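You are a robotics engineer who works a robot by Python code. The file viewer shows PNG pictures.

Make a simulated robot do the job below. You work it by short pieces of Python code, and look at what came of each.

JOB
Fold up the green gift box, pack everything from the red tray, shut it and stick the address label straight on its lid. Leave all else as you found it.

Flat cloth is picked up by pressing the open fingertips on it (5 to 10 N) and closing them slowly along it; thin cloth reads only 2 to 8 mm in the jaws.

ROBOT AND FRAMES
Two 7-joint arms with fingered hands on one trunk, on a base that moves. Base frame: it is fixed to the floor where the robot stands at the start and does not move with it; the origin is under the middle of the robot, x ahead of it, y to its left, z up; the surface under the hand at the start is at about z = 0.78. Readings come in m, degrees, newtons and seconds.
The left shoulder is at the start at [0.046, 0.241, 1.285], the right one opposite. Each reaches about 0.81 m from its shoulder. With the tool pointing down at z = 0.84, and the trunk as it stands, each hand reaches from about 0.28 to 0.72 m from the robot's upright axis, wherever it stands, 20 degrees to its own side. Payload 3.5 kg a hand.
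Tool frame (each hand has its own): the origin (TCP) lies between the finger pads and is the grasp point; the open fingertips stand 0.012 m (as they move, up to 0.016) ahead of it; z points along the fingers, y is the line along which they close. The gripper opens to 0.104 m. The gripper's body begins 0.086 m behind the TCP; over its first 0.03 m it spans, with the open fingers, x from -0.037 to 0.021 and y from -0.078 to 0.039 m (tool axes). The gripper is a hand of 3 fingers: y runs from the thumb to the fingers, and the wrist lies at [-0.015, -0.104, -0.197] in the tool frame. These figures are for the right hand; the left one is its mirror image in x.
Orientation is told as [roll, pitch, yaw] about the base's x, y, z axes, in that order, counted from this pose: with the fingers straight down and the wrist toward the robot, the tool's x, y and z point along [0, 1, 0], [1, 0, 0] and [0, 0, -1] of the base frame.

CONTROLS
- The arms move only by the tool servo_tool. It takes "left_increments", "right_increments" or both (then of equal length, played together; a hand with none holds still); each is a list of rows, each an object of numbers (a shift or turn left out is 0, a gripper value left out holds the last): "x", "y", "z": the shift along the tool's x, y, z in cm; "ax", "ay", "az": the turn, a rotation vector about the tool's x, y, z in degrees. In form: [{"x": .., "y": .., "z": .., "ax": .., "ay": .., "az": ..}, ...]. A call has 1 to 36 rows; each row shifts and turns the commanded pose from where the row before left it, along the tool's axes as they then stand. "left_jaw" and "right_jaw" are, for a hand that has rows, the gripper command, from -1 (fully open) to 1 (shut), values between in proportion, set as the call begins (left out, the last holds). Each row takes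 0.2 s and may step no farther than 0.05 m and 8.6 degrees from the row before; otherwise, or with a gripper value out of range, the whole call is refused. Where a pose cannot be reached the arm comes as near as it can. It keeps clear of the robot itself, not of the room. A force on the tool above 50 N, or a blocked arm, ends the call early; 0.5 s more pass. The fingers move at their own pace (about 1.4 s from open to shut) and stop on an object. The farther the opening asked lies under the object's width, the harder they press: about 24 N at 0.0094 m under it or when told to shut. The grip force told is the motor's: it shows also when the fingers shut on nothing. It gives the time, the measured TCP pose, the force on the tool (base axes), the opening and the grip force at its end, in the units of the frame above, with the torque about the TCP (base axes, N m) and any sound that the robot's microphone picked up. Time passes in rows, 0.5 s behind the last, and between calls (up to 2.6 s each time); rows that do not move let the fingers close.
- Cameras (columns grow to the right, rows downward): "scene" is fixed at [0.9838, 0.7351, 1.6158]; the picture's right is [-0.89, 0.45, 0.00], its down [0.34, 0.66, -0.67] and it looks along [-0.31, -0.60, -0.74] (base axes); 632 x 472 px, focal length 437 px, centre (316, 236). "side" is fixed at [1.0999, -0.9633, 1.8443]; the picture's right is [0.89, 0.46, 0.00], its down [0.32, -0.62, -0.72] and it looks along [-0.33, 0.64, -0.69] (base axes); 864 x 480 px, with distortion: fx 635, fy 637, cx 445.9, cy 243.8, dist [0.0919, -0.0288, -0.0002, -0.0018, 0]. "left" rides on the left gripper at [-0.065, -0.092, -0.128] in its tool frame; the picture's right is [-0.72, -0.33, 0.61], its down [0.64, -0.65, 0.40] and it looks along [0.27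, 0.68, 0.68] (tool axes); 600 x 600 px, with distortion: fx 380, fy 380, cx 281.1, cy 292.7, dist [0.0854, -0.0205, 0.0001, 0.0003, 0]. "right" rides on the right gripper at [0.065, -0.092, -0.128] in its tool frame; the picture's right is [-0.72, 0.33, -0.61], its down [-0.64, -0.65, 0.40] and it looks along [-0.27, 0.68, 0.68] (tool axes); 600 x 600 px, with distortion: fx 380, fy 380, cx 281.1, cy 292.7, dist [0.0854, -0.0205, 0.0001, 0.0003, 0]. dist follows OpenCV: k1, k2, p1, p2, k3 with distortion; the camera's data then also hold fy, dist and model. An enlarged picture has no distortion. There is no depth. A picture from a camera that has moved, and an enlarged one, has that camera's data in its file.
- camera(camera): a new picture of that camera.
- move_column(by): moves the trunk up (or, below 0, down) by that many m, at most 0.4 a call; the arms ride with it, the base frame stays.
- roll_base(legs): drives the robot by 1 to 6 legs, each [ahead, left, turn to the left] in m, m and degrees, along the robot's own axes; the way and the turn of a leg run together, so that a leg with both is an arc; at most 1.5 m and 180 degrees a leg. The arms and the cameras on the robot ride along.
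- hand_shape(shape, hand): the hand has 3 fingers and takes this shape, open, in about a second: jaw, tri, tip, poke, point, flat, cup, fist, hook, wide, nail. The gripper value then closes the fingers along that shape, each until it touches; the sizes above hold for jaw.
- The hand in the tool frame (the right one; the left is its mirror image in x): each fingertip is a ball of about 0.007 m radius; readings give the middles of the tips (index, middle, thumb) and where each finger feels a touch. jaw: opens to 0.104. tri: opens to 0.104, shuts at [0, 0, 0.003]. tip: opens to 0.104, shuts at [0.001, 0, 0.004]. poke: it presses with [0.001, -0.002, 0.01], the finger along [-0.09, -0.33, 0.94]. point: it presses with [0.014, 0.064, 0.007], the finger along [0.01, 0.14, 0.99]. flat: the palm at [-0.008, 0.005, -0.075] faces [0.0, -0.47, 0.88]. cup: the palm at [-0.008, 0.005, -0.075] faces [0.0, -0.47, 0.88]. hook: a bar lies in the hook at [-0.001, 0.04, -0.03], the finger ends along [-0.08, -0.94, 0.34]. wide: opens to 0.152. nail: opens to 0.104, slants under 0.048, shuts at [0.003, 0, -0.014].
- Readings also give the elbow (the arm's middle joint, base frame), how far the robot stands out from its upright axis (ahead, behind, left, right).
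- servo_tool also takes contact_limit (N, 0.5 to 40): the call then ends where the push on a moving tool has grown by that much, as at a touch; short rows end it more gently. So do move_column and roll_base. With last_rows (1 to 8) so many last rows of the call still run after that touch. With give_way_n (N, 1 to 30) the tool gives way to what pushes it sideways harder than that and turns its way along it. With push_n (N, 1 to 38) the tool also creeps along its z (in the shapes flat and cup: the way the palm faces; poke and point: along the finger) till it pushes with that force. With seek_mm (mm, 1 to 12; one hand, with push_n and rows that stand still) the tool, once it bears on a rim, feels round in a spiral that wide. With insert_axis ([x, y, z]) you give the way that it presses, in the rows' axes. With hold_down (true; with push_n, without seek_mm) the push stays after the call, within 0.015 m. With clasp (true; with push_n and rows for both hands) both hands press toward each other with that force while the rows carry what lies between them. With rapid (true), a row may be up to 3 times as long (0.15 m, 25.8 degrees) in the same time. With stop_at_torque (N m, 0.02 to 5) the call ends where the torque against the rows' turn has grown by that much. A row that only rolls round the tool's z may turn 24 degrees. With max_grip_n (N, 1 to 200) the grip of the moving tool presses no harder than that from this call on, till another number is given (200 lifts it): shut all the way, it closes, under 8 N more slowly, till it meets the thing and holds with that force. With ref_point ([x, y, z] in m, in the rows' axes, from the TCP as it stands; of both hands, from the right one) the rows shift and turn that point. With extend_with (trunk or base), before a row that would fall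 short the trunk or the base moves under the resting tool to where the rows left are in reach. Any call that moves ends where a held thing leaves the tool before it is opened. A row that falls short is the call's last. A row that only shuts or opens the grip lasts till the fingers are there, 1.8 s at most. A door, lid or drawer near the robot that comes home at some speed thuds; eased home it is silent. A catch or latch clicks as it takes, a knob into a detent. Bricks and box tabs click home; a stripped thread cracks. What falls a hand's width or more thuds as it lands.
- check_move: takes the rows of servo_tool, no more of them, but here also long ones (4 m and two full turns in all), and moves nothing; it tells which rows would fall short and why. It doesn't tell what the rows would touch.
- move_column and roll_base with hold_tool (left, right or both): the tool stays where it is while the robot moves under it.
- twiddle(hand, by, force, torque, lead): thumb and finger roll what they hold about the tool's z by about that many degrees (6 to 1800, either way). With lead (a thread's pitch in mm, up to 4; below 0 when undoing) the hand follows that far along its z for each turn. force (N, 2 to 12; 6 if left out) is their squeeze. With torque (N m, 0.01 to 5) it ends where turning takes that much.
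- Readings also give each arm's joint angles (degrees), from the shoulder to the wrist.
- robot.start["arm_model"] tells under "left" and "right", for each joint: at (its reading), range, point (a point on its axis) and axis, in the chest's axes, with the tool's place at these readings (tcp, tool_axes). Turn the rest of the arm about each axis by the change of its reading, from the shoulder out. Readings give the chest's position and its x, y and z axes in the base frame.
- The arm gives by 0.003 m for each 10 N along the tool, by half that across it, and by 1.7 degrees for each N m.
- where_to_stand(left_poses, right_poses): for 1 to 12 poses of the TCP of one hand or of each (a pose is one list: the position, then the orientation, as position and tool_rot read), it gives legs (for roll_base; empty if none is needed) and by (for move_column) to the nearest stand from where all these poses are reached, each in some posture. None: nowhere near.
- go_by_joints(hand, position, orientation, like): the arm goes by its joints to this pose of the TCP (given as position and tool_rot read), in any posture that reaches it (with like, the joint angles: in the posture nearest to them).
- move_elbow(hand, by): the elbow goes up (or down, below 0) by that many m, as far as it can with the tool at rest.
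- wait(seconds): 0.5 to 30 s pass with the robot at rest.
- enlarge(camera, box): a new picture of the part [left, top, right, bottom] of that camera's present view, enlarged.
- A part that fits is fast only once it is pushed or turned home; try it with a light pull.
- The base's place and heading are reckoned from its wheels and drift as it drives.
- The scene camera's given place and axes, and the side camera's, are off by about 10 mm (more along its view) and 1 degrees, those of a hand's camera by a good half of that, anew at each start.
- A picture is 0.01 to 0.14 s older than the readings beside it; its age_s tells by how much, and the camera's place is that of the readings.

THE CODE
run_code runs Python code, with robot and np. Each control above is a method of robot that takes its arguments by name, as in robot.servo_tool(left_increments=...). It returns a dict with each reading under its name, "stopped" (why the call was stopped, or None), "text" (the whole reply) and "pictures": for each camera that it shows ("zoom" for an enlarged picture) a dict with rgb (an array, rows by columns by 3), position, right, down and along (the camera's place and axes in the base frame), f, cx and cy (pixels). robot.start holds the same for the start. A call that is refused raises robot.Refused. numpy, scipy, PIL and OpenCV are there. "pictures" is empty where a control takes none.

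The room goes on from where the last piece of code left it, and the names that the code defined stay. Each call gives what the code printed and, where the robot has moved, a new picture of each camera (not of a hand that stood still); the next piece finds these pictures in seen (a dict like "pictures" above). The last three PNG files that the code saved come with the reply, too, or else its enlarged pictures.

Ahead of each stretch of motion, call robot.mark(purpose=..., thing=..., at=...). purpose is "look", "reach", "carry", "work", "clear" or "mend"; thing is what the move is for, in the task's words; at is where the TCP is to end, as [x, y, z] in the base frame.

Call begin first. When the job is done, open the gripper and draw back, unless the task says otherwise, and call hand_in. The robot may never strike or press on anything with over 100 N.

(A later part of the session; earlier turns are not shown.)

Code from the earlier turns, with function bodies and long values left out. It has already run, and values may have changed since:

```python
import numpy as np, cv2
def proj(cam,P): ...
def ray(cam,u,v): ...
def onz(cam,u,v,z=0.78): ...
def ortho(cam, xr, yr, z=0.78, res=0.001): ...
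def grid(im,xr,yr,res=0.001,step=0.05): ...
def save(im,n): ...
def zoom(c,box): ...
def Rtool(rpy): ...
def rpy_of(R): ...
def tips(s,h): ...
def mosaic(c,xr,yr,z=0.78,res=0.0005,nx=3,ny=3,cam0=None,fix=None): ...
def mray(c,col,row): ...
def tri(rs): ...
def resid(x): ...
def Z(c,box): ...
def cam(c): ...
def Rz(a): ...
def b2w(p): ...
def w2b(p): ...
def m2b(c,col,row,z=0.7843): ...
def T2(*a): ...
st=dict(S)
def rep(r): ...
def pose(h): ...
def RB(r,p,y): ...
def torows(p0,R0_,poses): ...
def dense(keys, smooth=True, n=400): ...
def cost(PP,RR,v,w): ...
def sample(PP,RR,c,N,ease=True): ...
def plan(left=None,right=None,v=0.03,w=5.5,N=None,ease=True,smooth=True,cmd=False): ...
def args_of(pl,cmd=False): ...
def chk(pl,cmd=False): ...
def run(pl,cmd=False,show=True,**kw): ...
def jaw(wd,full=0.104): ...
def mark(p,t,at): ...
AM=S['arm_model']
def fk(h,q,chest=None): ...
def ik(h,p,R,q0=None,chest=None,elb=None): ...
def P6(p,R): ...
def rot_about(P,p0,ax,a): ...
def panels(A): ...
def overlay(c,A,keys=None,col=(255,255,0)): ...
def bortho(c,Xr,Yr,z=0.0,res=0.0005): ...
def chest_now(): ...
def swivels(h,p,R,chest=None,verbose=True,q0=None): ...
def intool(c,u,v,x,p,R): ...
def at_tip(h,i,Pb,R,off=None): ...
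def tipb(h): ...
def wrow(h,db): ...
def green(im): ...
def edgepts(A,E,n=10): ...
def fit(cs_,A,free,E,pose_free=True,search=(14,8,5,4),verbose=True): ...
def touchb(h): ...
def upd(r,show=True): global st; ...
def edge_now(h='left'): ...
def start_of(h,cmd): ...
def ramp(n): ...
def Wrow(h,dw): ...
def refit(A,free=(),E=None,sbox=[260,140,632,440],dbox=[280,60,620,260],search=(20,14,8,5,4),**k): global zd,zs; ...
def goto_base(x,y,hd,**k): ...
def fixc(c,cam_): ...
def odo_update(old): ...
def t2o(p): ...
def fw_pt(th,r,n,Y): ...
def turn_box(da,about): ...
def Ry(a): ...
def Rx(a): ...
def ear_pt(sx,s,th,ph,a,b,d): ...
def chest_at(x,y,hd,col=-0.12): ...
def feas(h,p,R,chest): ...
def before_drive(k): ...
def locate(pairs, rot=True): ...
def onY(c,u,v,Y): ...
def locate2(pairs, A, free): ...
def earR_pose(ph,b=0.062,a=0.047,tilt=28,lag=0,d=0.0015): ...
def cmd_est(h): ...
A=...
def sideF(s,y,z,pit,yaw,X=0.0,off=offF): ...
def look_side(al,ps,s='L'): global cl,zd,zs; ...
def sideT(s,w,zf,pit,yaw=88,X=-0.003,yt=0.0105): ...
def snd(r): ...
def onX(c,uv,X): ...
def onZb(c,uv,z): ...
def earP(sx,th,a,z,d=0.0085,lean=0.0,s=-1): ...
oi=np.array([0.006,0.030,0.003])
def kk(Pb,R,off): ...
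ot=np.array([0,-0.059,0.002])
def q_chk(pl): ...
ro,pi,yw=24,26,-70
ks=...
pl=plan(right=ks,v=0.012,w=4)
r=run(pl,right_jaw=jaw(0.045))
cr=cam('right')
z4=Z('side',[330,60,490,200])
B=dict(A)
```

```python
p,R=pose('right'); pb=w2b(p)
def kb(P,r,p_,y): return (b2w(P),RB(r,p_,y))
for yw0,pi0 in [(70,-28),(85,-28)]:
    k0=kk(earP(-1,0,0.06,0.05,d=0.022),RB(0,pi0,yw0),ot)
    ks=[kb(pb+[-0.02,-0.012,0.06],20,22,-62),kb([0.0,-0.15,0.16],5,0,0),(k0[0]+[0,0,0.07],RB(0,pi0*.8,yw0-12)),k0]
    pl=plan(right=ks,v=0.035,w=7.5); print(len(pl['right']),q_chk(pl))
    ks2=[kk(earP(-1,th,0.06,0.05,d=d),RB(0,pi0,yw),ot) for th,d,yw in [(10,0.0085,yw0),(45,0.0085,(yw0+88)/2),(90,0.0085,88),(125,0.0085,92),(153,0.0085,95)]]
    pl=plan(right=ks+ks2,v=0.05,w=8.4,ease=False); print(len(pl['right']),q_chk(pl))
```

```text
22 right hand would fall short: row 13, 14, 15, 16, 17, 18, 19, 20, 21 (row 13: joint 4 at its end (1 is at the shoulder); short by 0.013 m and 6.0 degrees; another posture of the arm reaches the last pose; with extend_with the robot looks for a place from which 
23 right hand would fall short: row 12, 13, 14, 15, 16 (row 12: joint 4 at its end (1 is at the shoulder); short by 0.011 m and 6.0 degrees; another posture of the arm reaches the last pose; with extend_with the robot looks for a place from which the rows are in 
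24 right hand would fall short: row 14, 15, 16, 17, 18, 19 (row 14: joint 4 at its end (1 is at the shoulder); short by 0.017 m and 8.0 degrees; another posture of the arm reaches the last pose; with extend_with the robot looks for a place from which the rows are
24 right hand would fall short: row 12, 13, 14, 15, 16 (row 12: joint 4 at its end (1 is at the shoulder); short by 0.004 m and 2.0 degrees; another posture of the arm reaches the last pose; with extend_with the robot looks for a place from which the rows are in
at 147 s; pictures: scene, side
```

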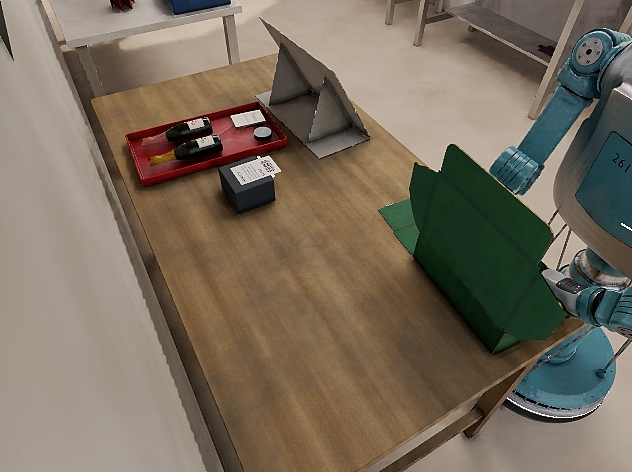

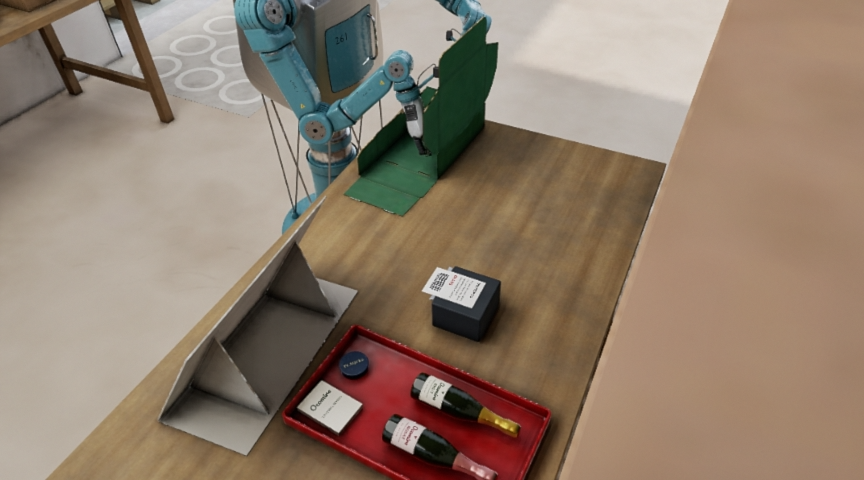

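```python
print(AM['right']['range'])
a_,A_,pts=fk('right',st['right_joint angles']); sh=pts[1]; print(sh,np.linalg.norm(pts[3]-sh),np.linalg.norm(pts[5]-pts[3]),np.linalg.norm(pts[5]-sh))
for q4 in (125,130,135,140):
    q=list(st['right_joint angles']); q[3]=q4; P_=fk('right',q)[2]; print(q4,np.linalg.norm(P_[5]-P_[1]).round(3))
WO=np.array([-0.015,-0.104,-0.197])
def dsh(pl,h='right'):
    s=fk(h,st[h+'_joint angles'])[2][1]; wo=WO*(1,1,1) if h=='right' else WO*(-1,1,1)
    return np.array([np.linalg.norm(p+R@wo-s) for p,R in pl[h]]).round(3)
for ro,yw0,pi0 in [(0,85,-28),(10,85,-28),(12,95,-28)]:
    k0=kk(earP(-1,0,0.06,0.05,d=0.022),RB(ro,pi0,yw0),ot)
    ks=[kb(pb+[-0.018,-0.012,0.055],20,22,-62),kb([0.035,-0.15,0.125],5,8,0),kb([-0.01,-0.19,0.135],ro*.6,-18,55),(k0[0]+[0,-0.01,0.06],RB(ro,pi0,yw0-5)),k0]
    pl=plan(right=ks,v=0.035,w=7.5); print(len(pl['right']),q_chk(pl)); print(dsh(pl))
```

```text
[[-66.0, 170.0], [-23.0, 147.0], [-147.0, 147.0], [2.0, 144.0], [-164.0, 164.0], [-115.0, 115.0], [-172.0, 172.0]]
[0.01169295 0.19170805 1.16372385] 0.3030186482709808 0.2799239541781378 0.3537690943445044
125 0.319
130 0.298
135 0.276
140 0.253
25 every row is in reach
[0.345 0.335 0.327 0.324 0.322 0.319 0.317 0.316 0.316 0.317 0.319 0.316
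 0.307 0.302 0.302 0.305 0.31  0.314 0.303 0.292 0.288 0.296 0.308 0.318
 0.329]
25 every row is in reach
[0.345 0.335 0.327 0.324 0.322 0.319 0.317 0.316 0.316 0.317 0.319 0.316
 0.31  0.31  0.314 0.321 0.329 0.336 0.328 0.319 0.317 0.327 0.338 0.348
 0.358]
26 every row is in reach
[0.345 0.335 0.327 0.324 0.322 0.319 0.317 0.316 0.316 0.317 0.319 0.317
 0.311 0.31  0.315 0.323 0.333 0.344 0.343 0.338 0.336 0.339 0.349 0.359
 0.369 0.378]
at 147 s; pictures: scene, side
```

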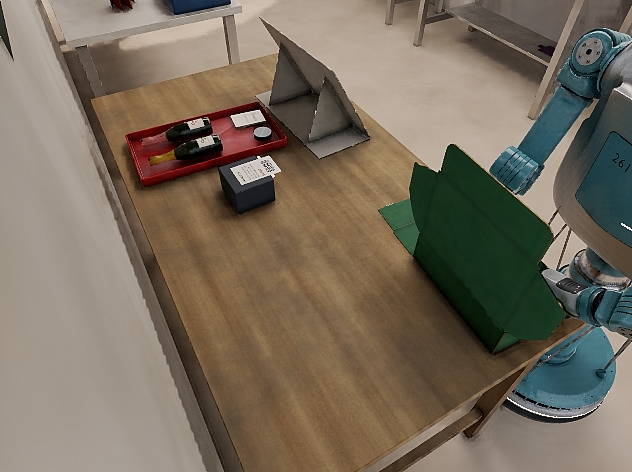

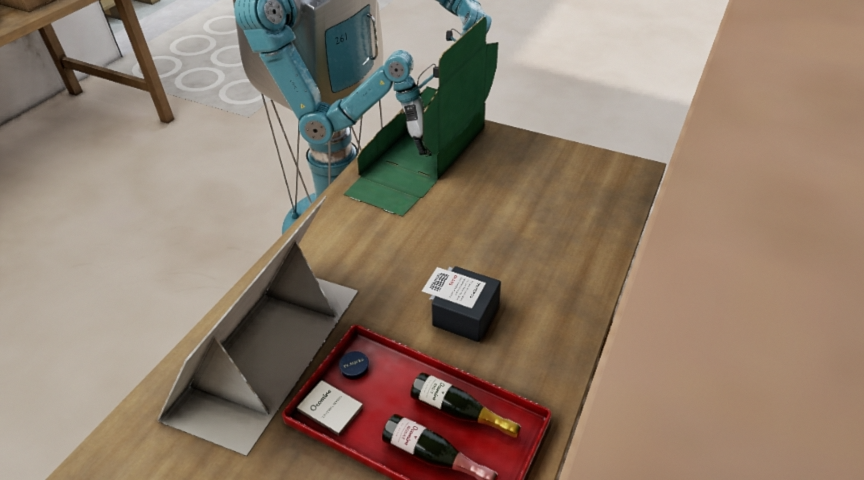

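```python
def hand_sph(h,w):
    u=w/0.104; t=w/2+0.0075; S_=[]
    def seg(a,b,r,nm,n=5):
        for s in np.linspace(0,1,n): S_.append((np.array(a)*(1-s)+np.array(b)*s,r,nm))
    for x,nm in((0.006,'idx'),(-0.011,'mid')):
        kn=[x-0.003,0.046+0.019*u,-0.036-0.012*u]
        seg([x,t,0.003],kn,0.008,nm); seg(kn,[x-0.006,0.029,-0.095],0.0105,nm+'P')
    ip=[0,-0.028-0.031*u,-0.028-0.005*u]
    seg([0,-t,0.002],ip,0.008,'th'); seg(ip,[0,-0.05,-0.075],0.012,'thP'); seg([0,-0.05,-0.085],[0,-0.055,-0.11],0.02,'thB',3)
    seg([-0.008,0.005,-0.10],[-0.01,-0.05,-0.125],0.028,'palm',3); seg([-0.012,-0.07,-0.145],[-0.015,-0.104,-0.197],0.045,'wrist',3)
    S_.append((np.array([0.068,-0.10,-0.137]),0.024,'cam'))
    P=np.array([s[0] for s in S_]); 
    if h=='left': P[:,0]*=-1
    return P,np.array([s[1] for s in S_]),[s[2] for s in S_]
def d_poly(Q,P):
    n=np.cross(P[1]-P[0],P[-1]-P[0]); n/=np.linalg.norm(n); dd=(Q-P[0])@n; Qp=Q-dd[:,None]*n
    sg=[];de=[]
    for i in range(len(P)):
        a,b=P[i],P[(i+1)%len(P)]; e=b-a; sg.append(np.cross(e,Qp-a)@n)
        t=np.clip((Q-a)@e/(e@e),0,1); de.append(np.linalg.norm(Q-a-t[:,None]*e,axis=1))
    sg=np.array(sg); ins=(sg>=0).all(0)|(sg<=0).all(0)
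    return np.where(ins,abs(dd),np.min(de,0))
def clear(h,poses,w,A,skip=(),lim=0.012,table=True):
    PN={k:v for k,v in panels(A).items() if not k.startswith('slot') and k not in skip}
    ws=np.broadcast_to(w,len(poses)) if np.ndim(w)==0 else w
    for i,(p,R) in enumerate(poses):
        P,r_,nm=hand_sph(h,ws[i]); Q=w2b(p+P@R.T); out=[]
        for k,V in PN.items():
            d=d_poly(Q,V)-r_-0.0015; j=d.argmin()
            if d[j]<lim: out.append('%s-%s %.0f'%(k,nm[j],d[j]*1000))
        if table:
            d=Q[:,2]-r_+0.003; j=d.argmin()
            if d[j]<lim: out.append('table-%s %.0f'%(nm[j],d[j]*1000))
        if out: print(' row',i,', '.join(out))
A.update(f=91,b=91,feR=0,lid=-1,beR=95,oR=0,iR=0)
ro,yw0,pi0=4,85,-28
k0=kk(earP(-1,0,0.06,0.05,d=0.02),RB(ro,pi0,yw0),ot)
ks=[kb(pb+[-0.02,-0.010,0.055],20,22,-62),kb([0.005,-0.15,0.125],5,8,-5),kb([-0.03,-0.19,0.135],ro*.6,-18,55),(k0[0]+[0,-0.006,0.055],RB(ro,pi0,yw0-5)),k0]
pl=plan(right=ks,v=0.035,w=7.5); print(len(pl['right']),q_chk(pl)); print(dsh(pl))
clear('right',pl['right'],0.104,A)
print('---'); clear('right',pl['right'],0.075,A)
```

```text
25 every row is in reach
[0.345 0.336 0.327 0.322 0.316 0.31  0.305 0.3   0.296 0.293 0.29  0.278
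 0.271 0.271 0.277 0.287 0.297 0.307 0.306 0.3   0.299 0.307 0.32  0.331
 0.342]
 row 0 beR-mid -8
 row 1 beR-mid -0
 row 2 beR-mid 8
 row 3 beR-mid 9
 row 4 beR-mid 10
 row 5 beR-mid 12
 row 8 dR-idxP 9
 row 9 dR-idxP 7
 row 10 dR-idxP 7
 row 23 feR-th 11
 row 24 feR-thP 8
---
 row 0 beR-mid -4
 row 1 beR-mid 8
 row 23 feR-th 10
 row 24 f-mid 7, feR-thP 7
at 147 s; pictures: scene, side
```

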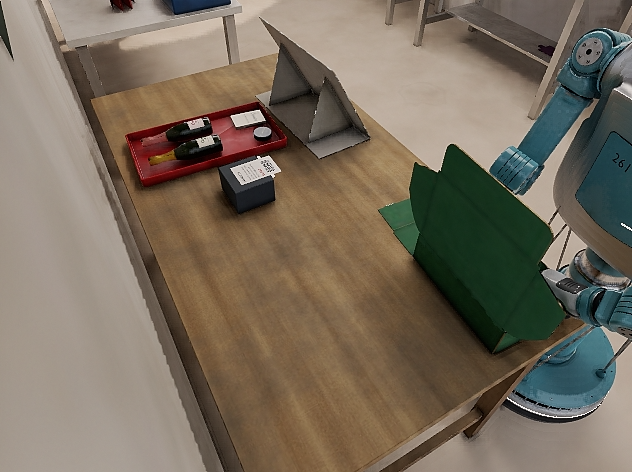

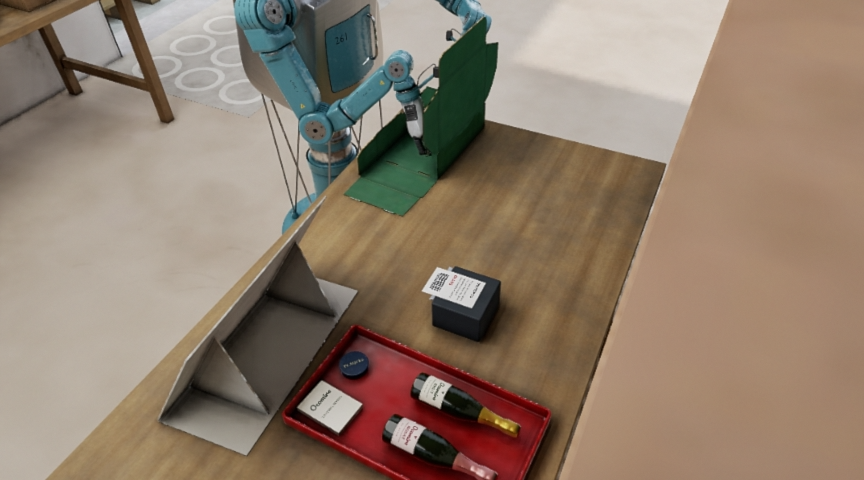

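```python
ot=np.array([0,-0.052,0.002])
k0=kk(earP(-1,0,0.06,0.05,d=0.018),RB(ro,pi0,yw0),ot)
ks=[kb(pb+[-0.02,-0.008,0.058],20,22,-62),kb([0.003,-0.15,0.127],5,8,-5),kb([-0.03,-0.19,0.135],ro*.6,-18,55),(k0[0]+[0,-0.006,0.055],RB(ro,pi0,yw0-5)),k0]
pl=plan(right=ks,v=0.035,w=7.5); print(q_chk(pl))
mark('reach','front right ear of the gift box',k0[0])
r=run(pl,right_jaw=jaw(0.09))
print(snd(r),tipb('right'),touchb('right'),tipb('left'))
cr=cam('right'); 
print(proj(cr,b2w(np.array([[0,0.14,0.02],[-0.09,0.14,0],[0.09,0.14,0]]))))
z4=Z('side',[330,60,490,200]); save(z4['rgb'],'b.png')
```

```text
every row is in reach
Traceback (most recent call last):
  File "code87", line 6, in <module>
    r=run(pl,right_jaw=jaw(0.09))
  File "code10", line 56, in run
    r=robot.servo_tool(**args_of(pl,cmd),**kw)
Refused: row 9 steps farther than a row can; nothing moved
at 147 s; pictures: scene, side
```

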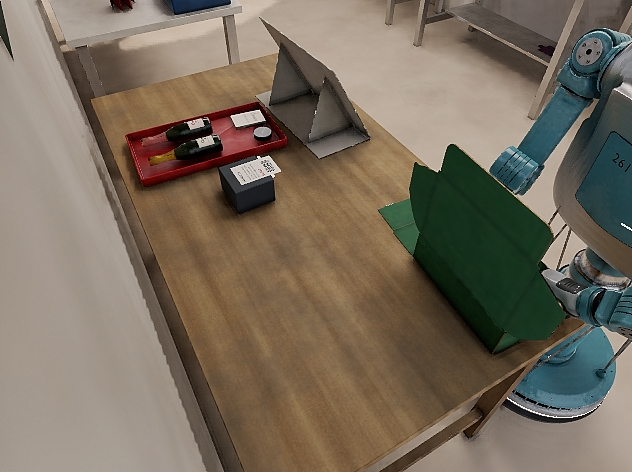

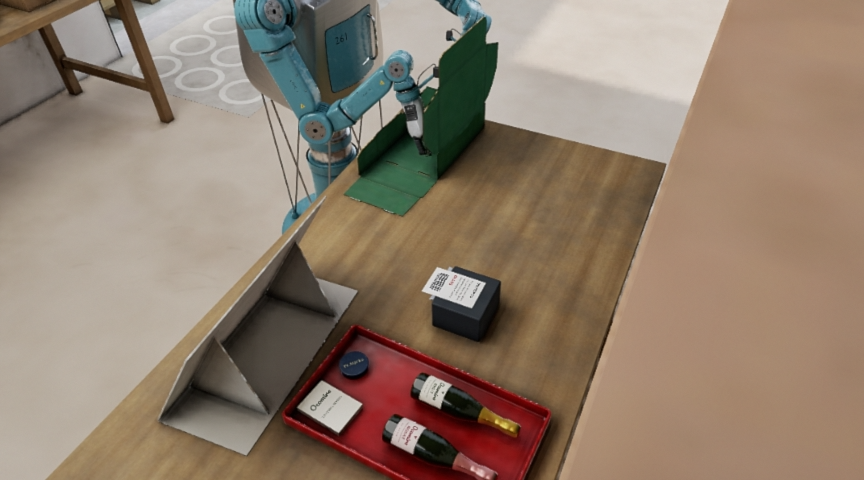

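```python
def maxstep(pl):
    o={}
    for k,rows in args_of(pl).items():
        o[k]=(round(max(np.linalg.norm([r_.get(a,0) for a in('x','y','z')]) for r_ in rows),2),round(max(np.linalg.norm([r_.get(a,0) for a in('ax','ay','az')]) for r_ in rows),2))
    return o
def planx(v=0.04,w=7.5,**k):
    pl=plan(v=v,w=w,**k)
    while any(a>4.9 or b>8.5 for a,b in maxstep(pl).values()):
        n=len(next(iter(pl.values())))+1; k.pop('N',None); pl=plan(v=v,w=w,N=n,**k)
    return pl
pl=planx(right=ks,v=0.035); print(len(pl['right']),maxstep(pl),q_chk(pl))
r=run(pl,right_jaw=jaw(0.09))
print(snd(r),tipb('right'),touchb('right'),tipb('left'))
cr=cam('right'); 
print(proj(cr,b2w(np.array([[0,0.14,0.02],[-0.09,0.14,0],[0.09,0.14,0]]))))
z4=Z('side',[330,60,490,200]); save(z4['rgb'],'b.png')
```

```text
33 {'right_increments': (np.float64(2.21), np.float64(8.3))} every row is in reach
t 154.8 stopped: None
  left [0.3747, 0.4993, 0.8576] box [-0.0021  0.1194  0.0733] [0.2, -10.5, -89.8] F [-3.0, -1.6, 27.0] w 0.0533 g 18.9 q [45.5, 45.9, -48.6, 115.0, 84.0, -61.4, -36.6]
  right [0.2609, 0.2253, 0.8633] box [-0.1092 -0.1573  0.079 ] [3.9, -27.8, 83.8] F [0.2, -0.8, -0.8] w 0.089 g 0.1 q [47.6, 76.6, -68.8, 118.1, 139.6, -45.0, -90.0]
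   left_touch [[-0.0096, 0.0379, 0.0111], [0.0116, 0.038, 0.0113], [-0.0009, -0.0269, 0.0041]]
   right joints allow a turn about the tool's z of [40.0, -150.0]
[] [[-0.1115 -0.1093  0.1001]
 [-0.0941 -0.1106  0.0986]
 [-0.1134 -0.2026  0.0521]] [None, None, None] [[-0.0069  0.083   0.0755]
 [ 0.0098  0.0804  0.0778]
 [-0.0037  0.1506  0.0645]]
[[303.31081778 298.27736852]
 [237.23253943 267.39529566]
 [343.01424069 346.61064546]]
at 155 s; pictures: scene, right, side, b.png
```

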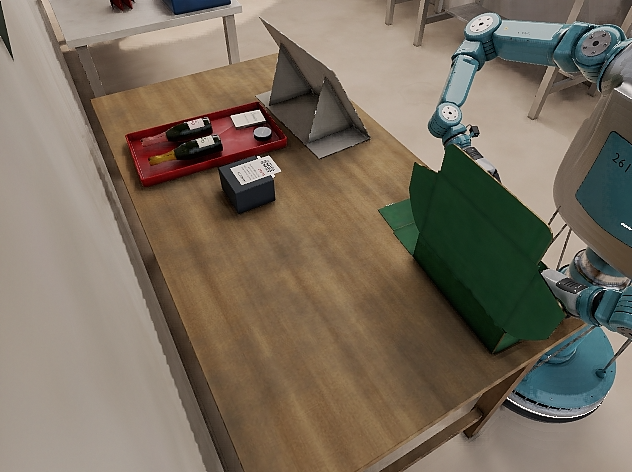

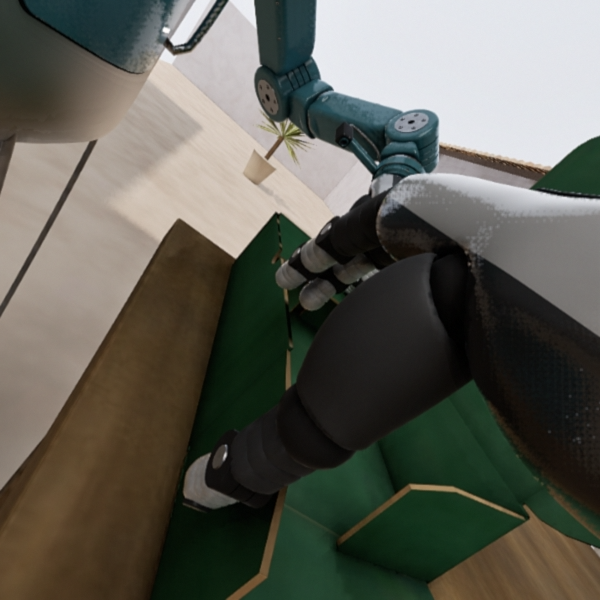

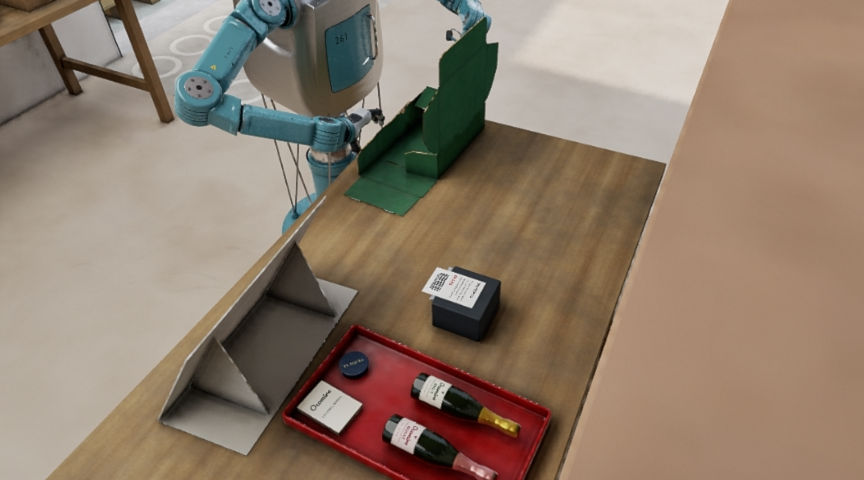

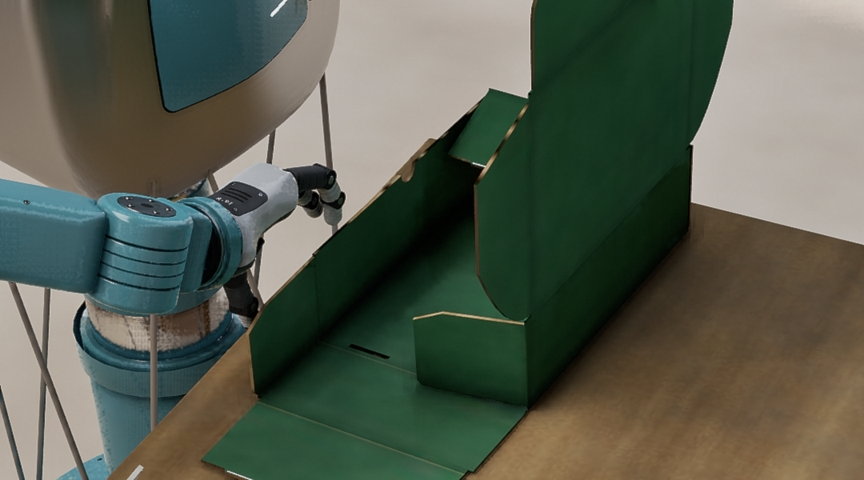

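```python
zz=Z('right',[320,460,560,600]); 
for nm,uv in [('top corner',(411,487)),('top bend',(452,489)),('bottom end',(339,545))]:
    print(nm,onZb(cr,uv,{'top corner':0.0615,'top bend':0.072,'bottom end':0.001}[nm]))
for nm,uv,z in [('top end',(415,317),0.0615),('bend',(443,312),0.072),('bottom',(419,381),0.001)]:
    print(nm,onZb(z4,uv,z))
B=dict(A); B.update(beR=90)
save(overlay(cr,B,keys=['b','f']),'a.png'); save(overlay(z4,B,keys=['beR','f']),'b.png')
```

```text
top corner [ 0.0032 -0.1516  0.0615]
top bend [ 0.027  -0.1472  0.072 ]
bottom end [ 0.0088 -0.1488  0.001 ]
top end [ 0.0044 -0.1483  0.0615]
bend [ 0.0279 -0.1451  0.072 ]
bottom [ 0.0053 -0.1493  0.001 ]
at 155 s; pictures: a.png, b.png
```

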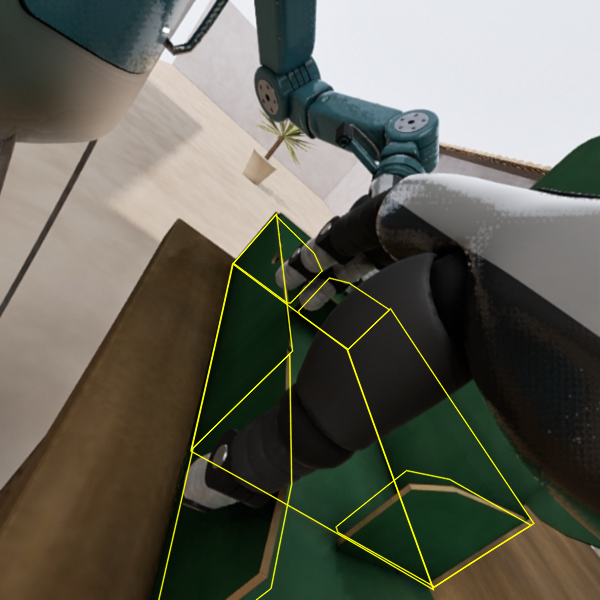

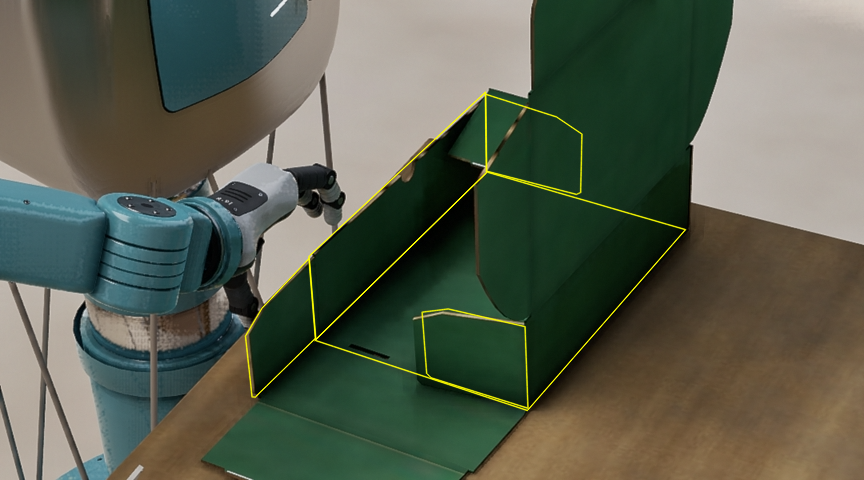

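```python
A['beR']=85
ks2=[kk(earP(-1,th,0.06,0.05,d=d),RB(ro_,-28,yw),ot) for th,d,yw,ro_ in [(10,0.0085,85,2),(35,0.0085,86,0),(62,0.0085,87,0),(90,0.0085,88,0),(115,0.0085,89,2),(140,0.0085,90,4),(163,0.0085,90,7)]]
pl=planx(right=ks2,v=0.016); print(len(pl['right']),q_chk(pl))
clear('right',pl['right'],0.09,A,skip=('feR',),lim=0.006)
mark('work','front right ear of the gift box',ks2[-1][0])
r=run(pl)
print(snd(r),tipb('right'),touchb('right'),tipb('left'))
cr=cam('right'); B=dict(A); B.update(feR=163,feL=90,beL=90)
save(overlay(cr,B,keys=['f','beL','slot']),'a.png')
c0=proj(cr,b2w(np.array([[0,0.14,0.02]])))[0]; print(c0)
zz=Z('right',[int(c0[0]-110),int(c0[1]-110),int(c0[0]+110),int(c0[1]+110)]); save(np.clip((zz['rgb']/255.)**0.55*255,0,255).astype('uint8'),'b.png')
```

```text
12 every row is in reach
t 157.6 stopped: None
  left [0.3748, 0.4994, 0.8576] box [-0.002   0.1195  0.0733] [0.2, -10.5, -89.8] F [-4.4, -1.0, 26.5] w 0.0533 g 19.4 q [45.6, 45.9, -48.7, 115.0, 84.0, -61.4, -36.5]
  right [0.3023, 0.3411, 0.8601] box [-0.0706 -0.0405  0.0758] [6.9, -28.1, 88.4] F [0.5, -1.2, 0.6] w 0.0881 g 0.0 q [58.9, 52.9, -75.6, 111.6, 123.7, -43.2, -68.3]
   left_touch [[-0.0102, 0.0368, 0.0105], [0.0118, 0.0378, 0.0117], [-0.0009, -0.0267, 0.004]]
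   right_touch [None, None, [0.0061, -0.05, 0.0046]]
   right joints allow a turn about the tool's z of [20.0, -150.0]
[] [[-0.077   0.0069  0.0974]
 [-0.0596  0.0074  0.0951]
 [-0.0696 -0.085   0.0483]] [None, None, array([-0.0774, -0.0828,  0.0489])] [[-0.0068  0.0831  0.0755]
 [ 0.0099  0.0805  0.0778]
 [-0.0036  0.1507  0.0645]]
[304.38461059 341.59700028]
at 158 s; pictures: scene, right, side, a.png, b.png
```

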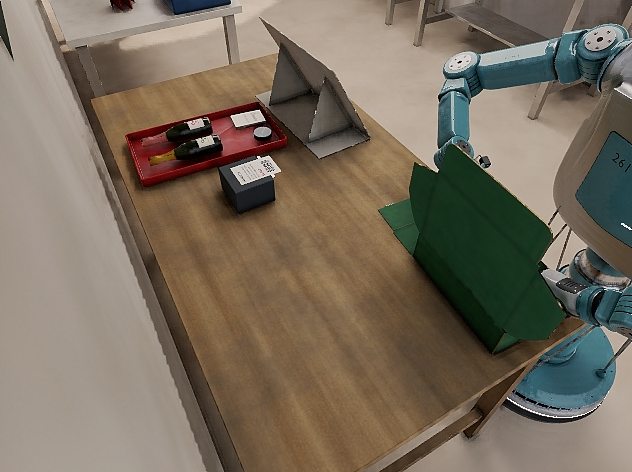

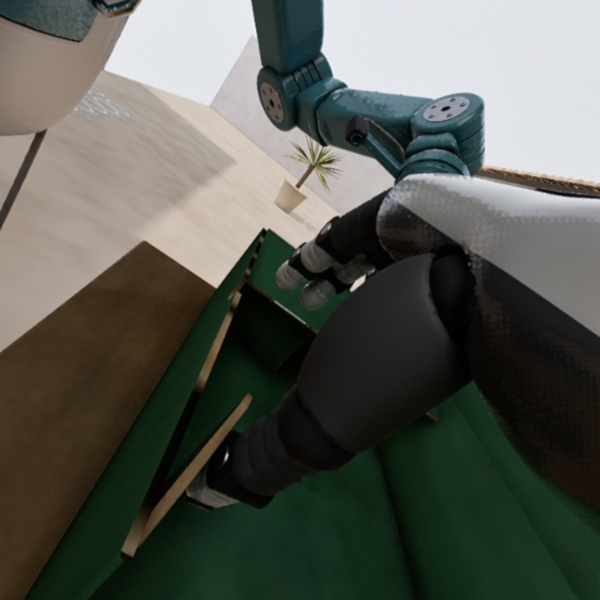

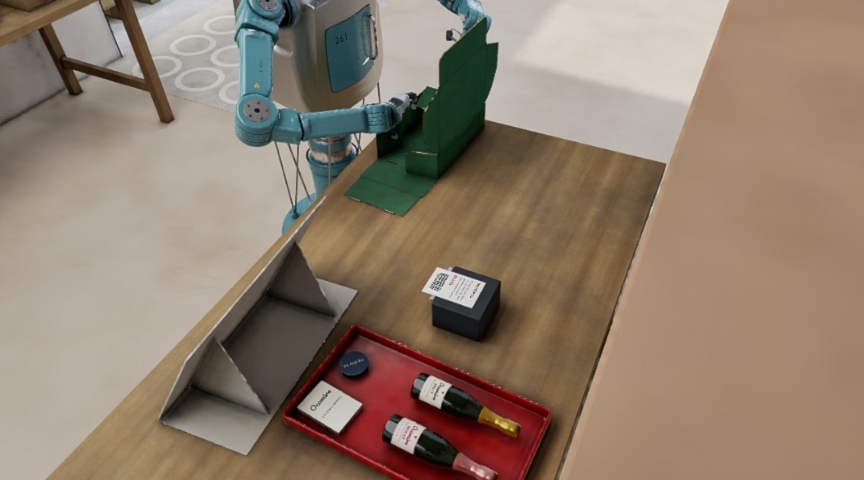

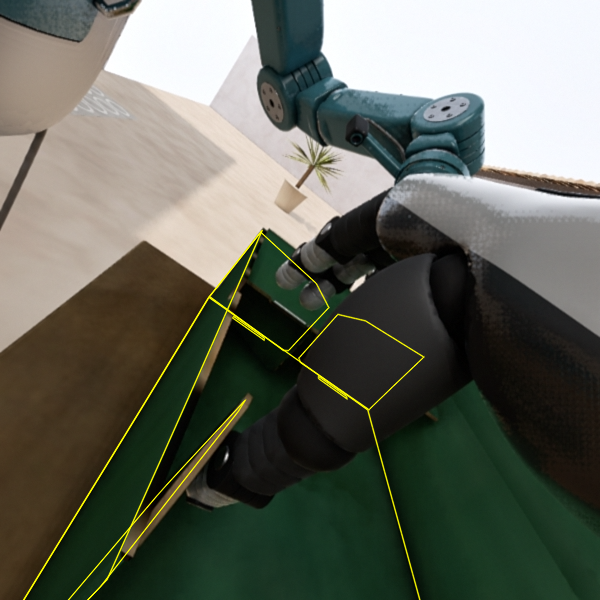

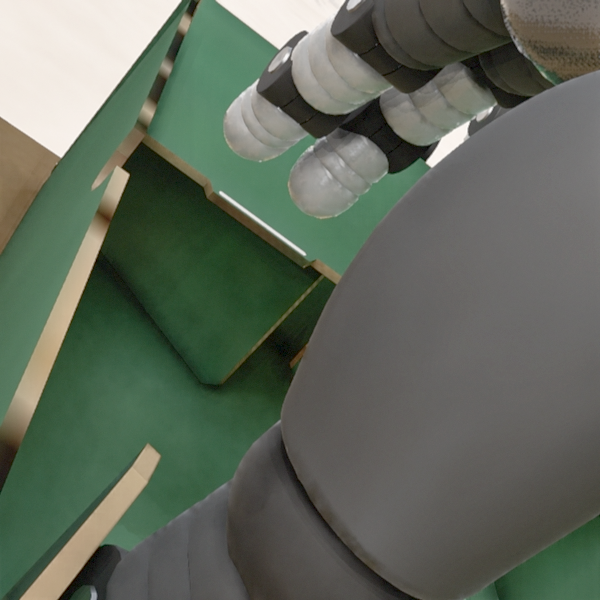

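```python
for nm,uv in [('bottom end',(218,384)),('bottom mid',(150,312)),('bottom near',(106,260)),('other',(293,366))]:
    P=onZb(zz,uv,0.001); print(nm,P,np.degrees(np.arctan2(0.14-P[1],P[0]+0.096)).round(1))
print(onZb(cr,(248,396),0.0615),onZb(cr,(128,555),0.078))
z6=Z('right',[270,300,350,380]); save(np.clip((z6['rgb']/255.)**0.45*255,0,255).astype('uint8'),'a.png')
```

```text
bottom end [-0.0188  0.0938  0.001 ] 30.9
bottom mid [-0.0468  0.1073  0.001 ] 33.6
bottom near [-0.0662  0.1195  0.001 ] 34.5
other [0.0112 0.1352 0.001 ] 2.6
[-0.0682 -0.048   0.0615] [-0.0937 -0.1338  0.078 ]
at 158 s; pictures: a.png
```

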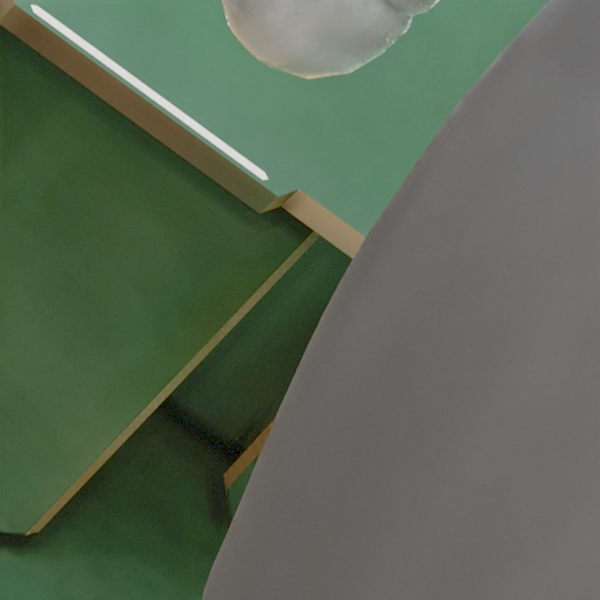

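```python
ot2=np.array([0,-0.0275,0.002])
ks=[kk(earP(-1,135,0.062,0.047,d=0.010),RB(3,-21,90),np.array([0,-0.034,0.002])),kk(earP(-1,105,0.06,0.043,d=0.014),RB(0,-14,90),ot2),kb([-0.038,-0.140,0.042],0,-8,90)]
pl=planx(right=ks,v=0.018); print(len(pl['right']),q_chk(pl))
mark('mend','front right ear, to hold the front wall upright',ks[-1][0])
r=run(pl,right_jaw=jaw(0.04))
print(snd(r),tipb('right'),touchb('right'))
cr=cam('right'); B=dict(A); B.update(feR=90,feL=122,beL=90)
save(overlay(cr,B,keys=['f','beR','slot']),'a.png')
z4=Z('side',[330,60,490,200]); save(overlay(z4,B,keys=['feR','beR']),'b.png')
```

```text
7 every row is in reach
t 159.5 stopped: None
  left [0.3748, 0.4994, 0.8576] box [-0.002   0.1195  0.0733] [0.2, -10.5, -89.8] F [-4.7, -1.7, 26.5] w 0.0536 g 19.3 q [45.6, 45.9, -48.6, 115.0, 84.0, -61.4, -36.5]
  right [0.3311, 0.2415, 0.825] box [-0.0394 -0.1394  0.0407] [0.1, -7.9, 88.9] F [0.1, 0.6, -0.3] w 0.0389 g 0.1 q [67.5, 60.0, -81.2, 110.6, 107.6, -49.0, -60.8]
   left_touch [[-0.0095, 0.0389, 0.0114], [0.0129, 0.0376, 0.0116], [-0.0013, -0.027, 0.0037]]
   right joints allow a turn about the tool's z of [180.0, -160.0]
[] [[-0.0457 -0.1125  0.0403]
 [-0.0286 -0.1123  0.0411]
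 [-0.0391 -0.1678  0.0341]] [None, None, None]
at 159 s; pictures: scene, right, side, a.png, b.png
```

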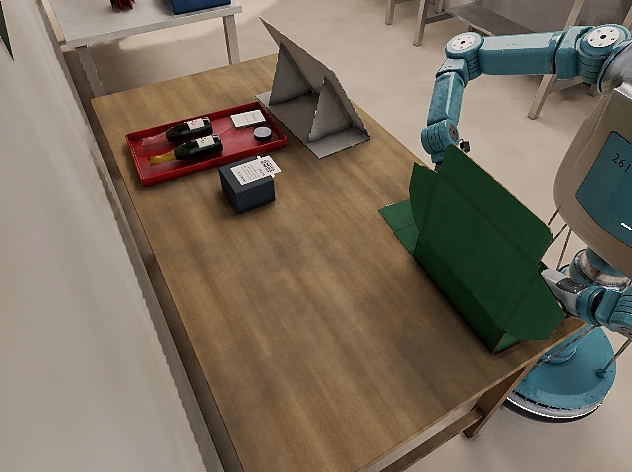

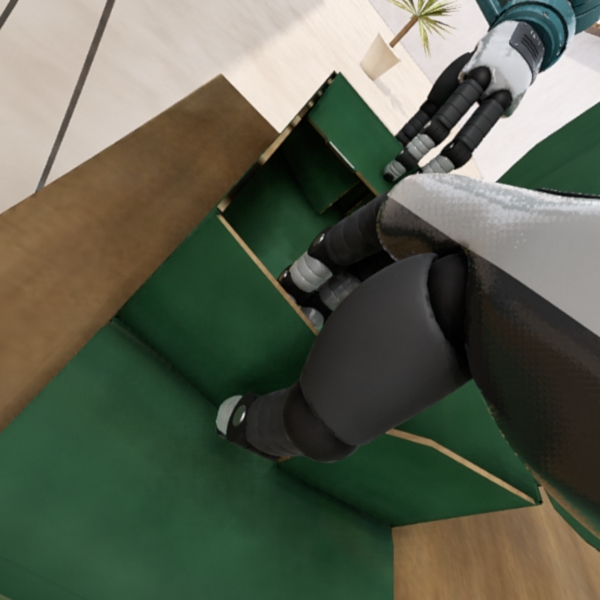

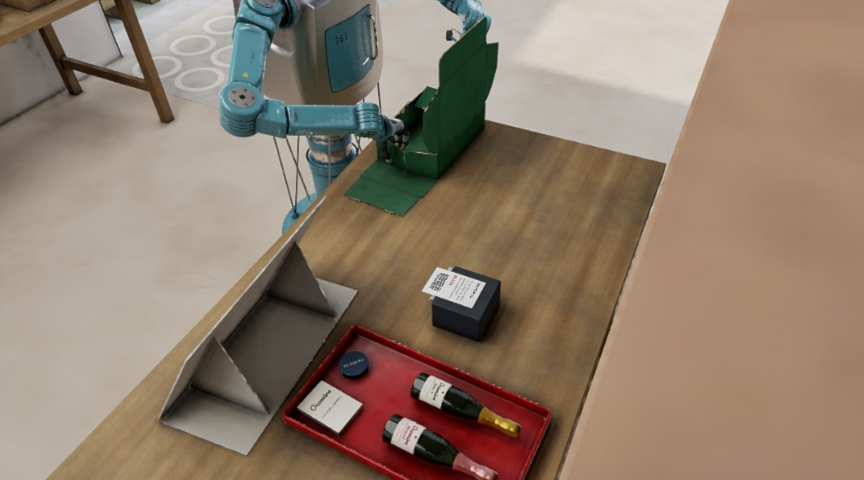

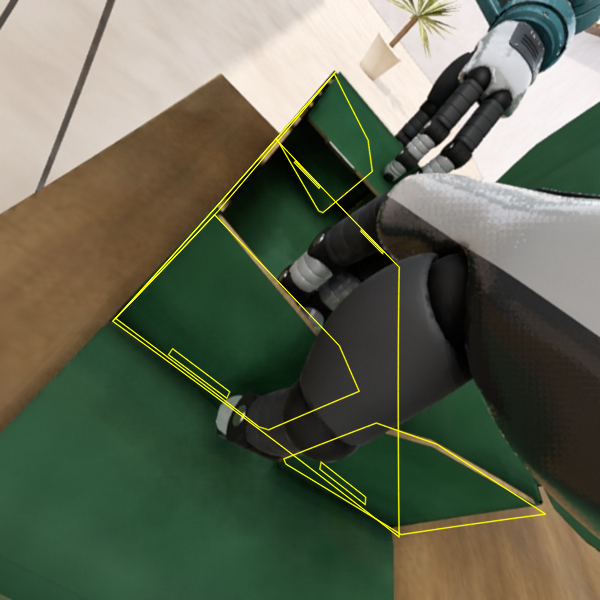

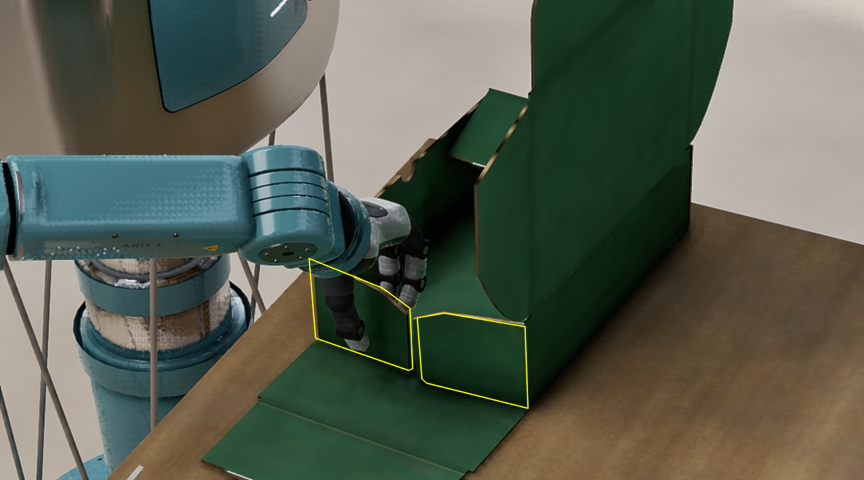

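```python
A['feR']=89
p,R=pose('right')
mark('mend','front right ear, to hold the front wall upright',p+[0,0,-0.002])
r=robot.servo_tool(right_increments=[{}, {}, {}, wrow('right',[0,0,-0.002]),wrow('right',[0,0,-0.0025]),wrow('right',[0,0,-0.002])],right_jaw=1); upd(r)
print(tipb('right'))
off3=np.array([0.002,0.0385,0.004])
k=sideF(1,-0.0625,0.0895,-19,88,-0.001,off3)
pl=plan(left=[k],N=5); print(w2b(k[0]),w2b(k[0]+k[1]@np.array([0,-0.0385,0.003])))
mark('mend','left side wall, eased to free the front ear',k[0])
r=run(pl,left_jaw=jaw(0.062))
print(snd(r),tipb('left'),touchb('left'))
cr=cam('right'); zz=Z('right',[250,60,450,260]); save(np.clip((zz['rgb']/255.)**0.55*255,0,255).astype('uint8'),'a.png')
```

```text
t 162.2 stopped: None
  left [0.3747, 0.4994, 0.8576] box [-0.0021  0.1195  0.0733] [0.2, -10.6, -89.9] F [-1.8, -0.5, 24.4] w 0.0536 g 19.6 q [45.6, 45.8, -48.7, 115.0, 83.9, -61.4, -36.5]
  right [0.3305, 0.2402, 0.8238] box [-0.0399 -0.1407  0.0395] [0.2, -8.0, 89.0] F [-2.7, -1.3, 9.7] w 0.0 g 23.8 q [67.1, 59.9, -81.1, 110.2, 107.8, -49.0, -61.5]
   left_touch [[-0.0108, 0.0379, 0.0118], [0.0113, 0.0381, 0.0111], [-0.0015, -0.0277, 0.0036]]
   right_touch [[0.0045, 0.0001, 0.0027], [-0.0126, -0.0013, 0.003], [0.0, -0.0032, 0.0027]]
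   right joints allow a turn about the tool's z of [30.0, -160.0]
[[-0.0452 -0.1361  0.0372]
 [-0.026  -0.136   0.0362]
 [-0.0401 -0.1478  0.036 ]]
[-0.00431466  0.11761197  0.0807477 ] [-0.005551    0.15301615  0.06537677]
t 163.6 stopped: None
  left [0.3717, 0.5033, 0.8646] box [-0.0052  0.1233  0.0803] [-0.7, -18.0, -88.9] F [0.2, 0.2, 1.6] w 0.0617 g 0.0 q [40.1, 48.7, -44.3, 114.9, 92.0, -56.2, -44.1]
  right [0.3324, 0.2418, 0.824] box [-0.0381 -0.139   0.0397] [0.2, -8.0, 89.0] F [-3.2, -1.4, 9.6] w 0.0 g 24.1 q [67.1, 59.9, -81.1, 110.4, 107.8, -49.0, -61.5]
   left_touch [None, [0.0135, 0.0368, 0.0118], None]
   right_touch [[0.0048, -0.0001, 0.0038], [-0.012, -0.0014, 0.004], [-0.0002, -0.0032, 0.0034]]
   left joints allow a turn about the tool's z of [170.0, -110.0]
[] [[-0.0096  0.0856  0.0882]
 [ 0.0074  0.0875  0.0874]
 [-0.007   0.1599  0.0659]] [None, array([0.0098, 0.0853, 0.0803]), None]
at 164 s; pictures: scene, right, left, side, a.png
```

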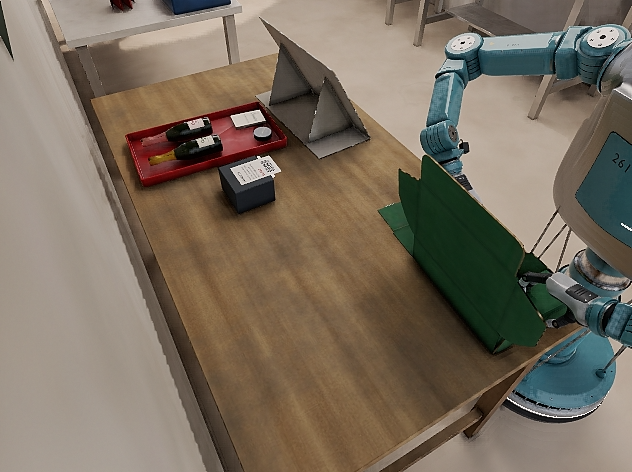

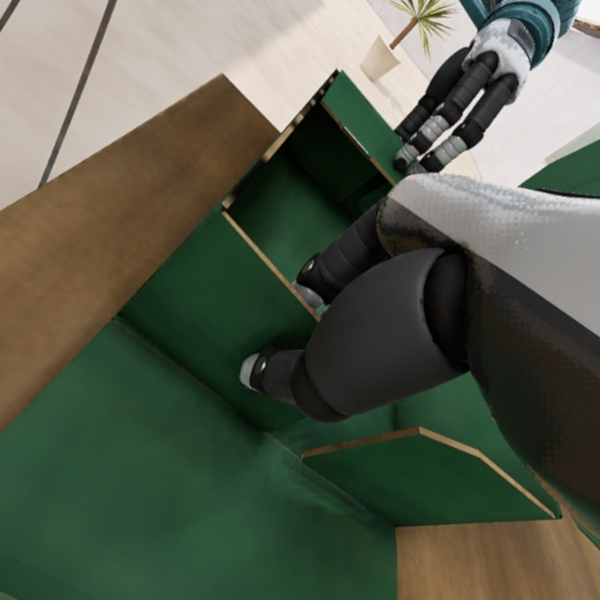

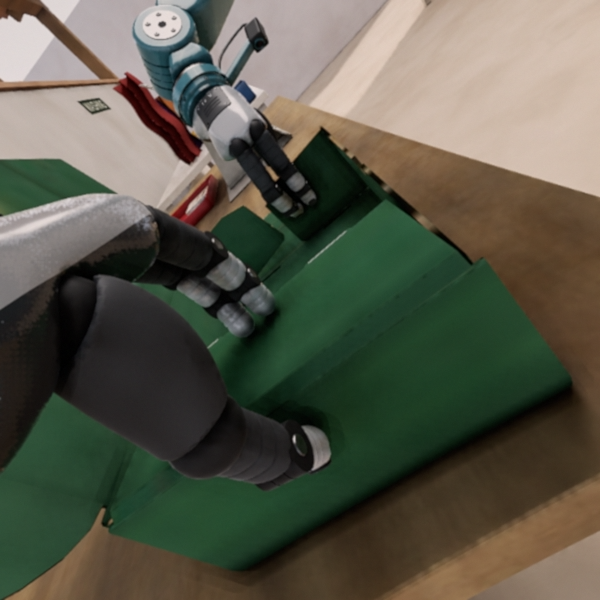

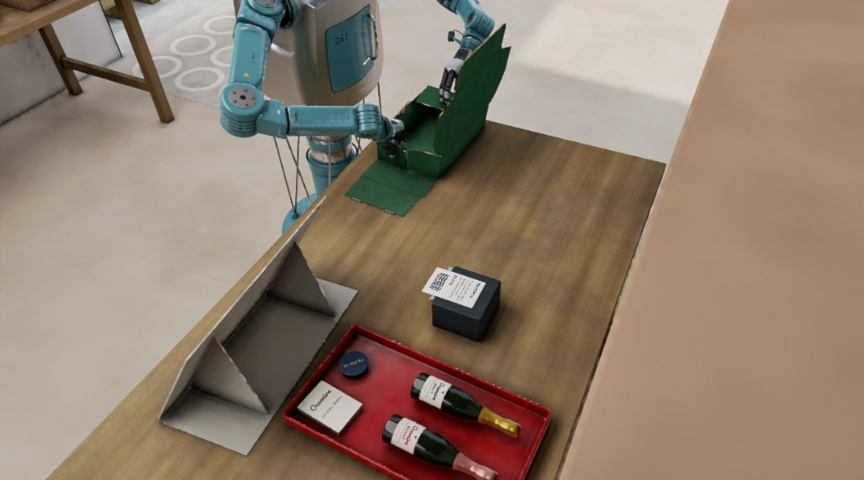

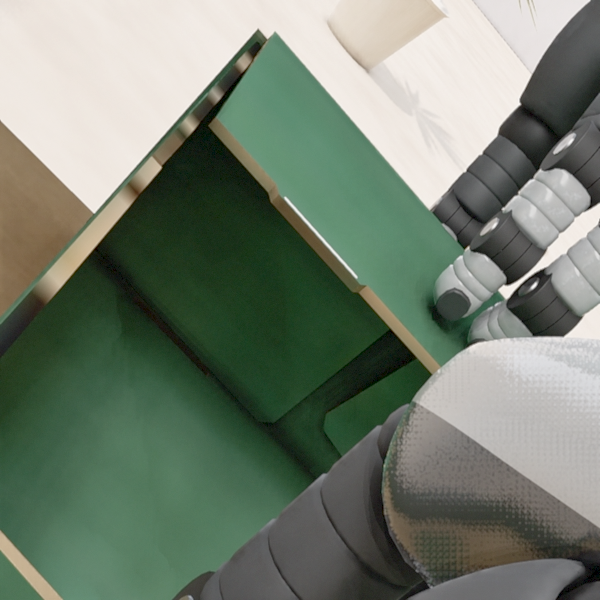

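```python
z4=Z('side',[330,10,540,200]); cl=cam('left')
for ba in (80,):
    B=dict(A); B.update(feR=89,feL=89,beL=90,b=ba,lid=-4,iL=95,oL=88)
    save(overlay(z4,B,keys=['f','b','lid','oL']),'a.png')
    im=overlay(zz,B,keys=['feL','beL','slot']); save(np.clip((im/255.)**0.55*255,0,255).astype('uint8'),'b.png')
    save(overlay(cl,B,keys=['oL','iL','b']),'c.png')
print(onZb(zz,(268,424),0.001),[onZb(zz,(326,413),z) for z in (0.015,0.02,0.025)])
```

```text
[-0.0043  0.1405  0.001 ] [array([0.009 , 0.1515, 0.015 ]), array([0.0052, 0.137 , 0.02  ]), array([0.0014, 0.1224, 0.025 ])]
at 164 s; pictures: a.png, b.png, c.png
```

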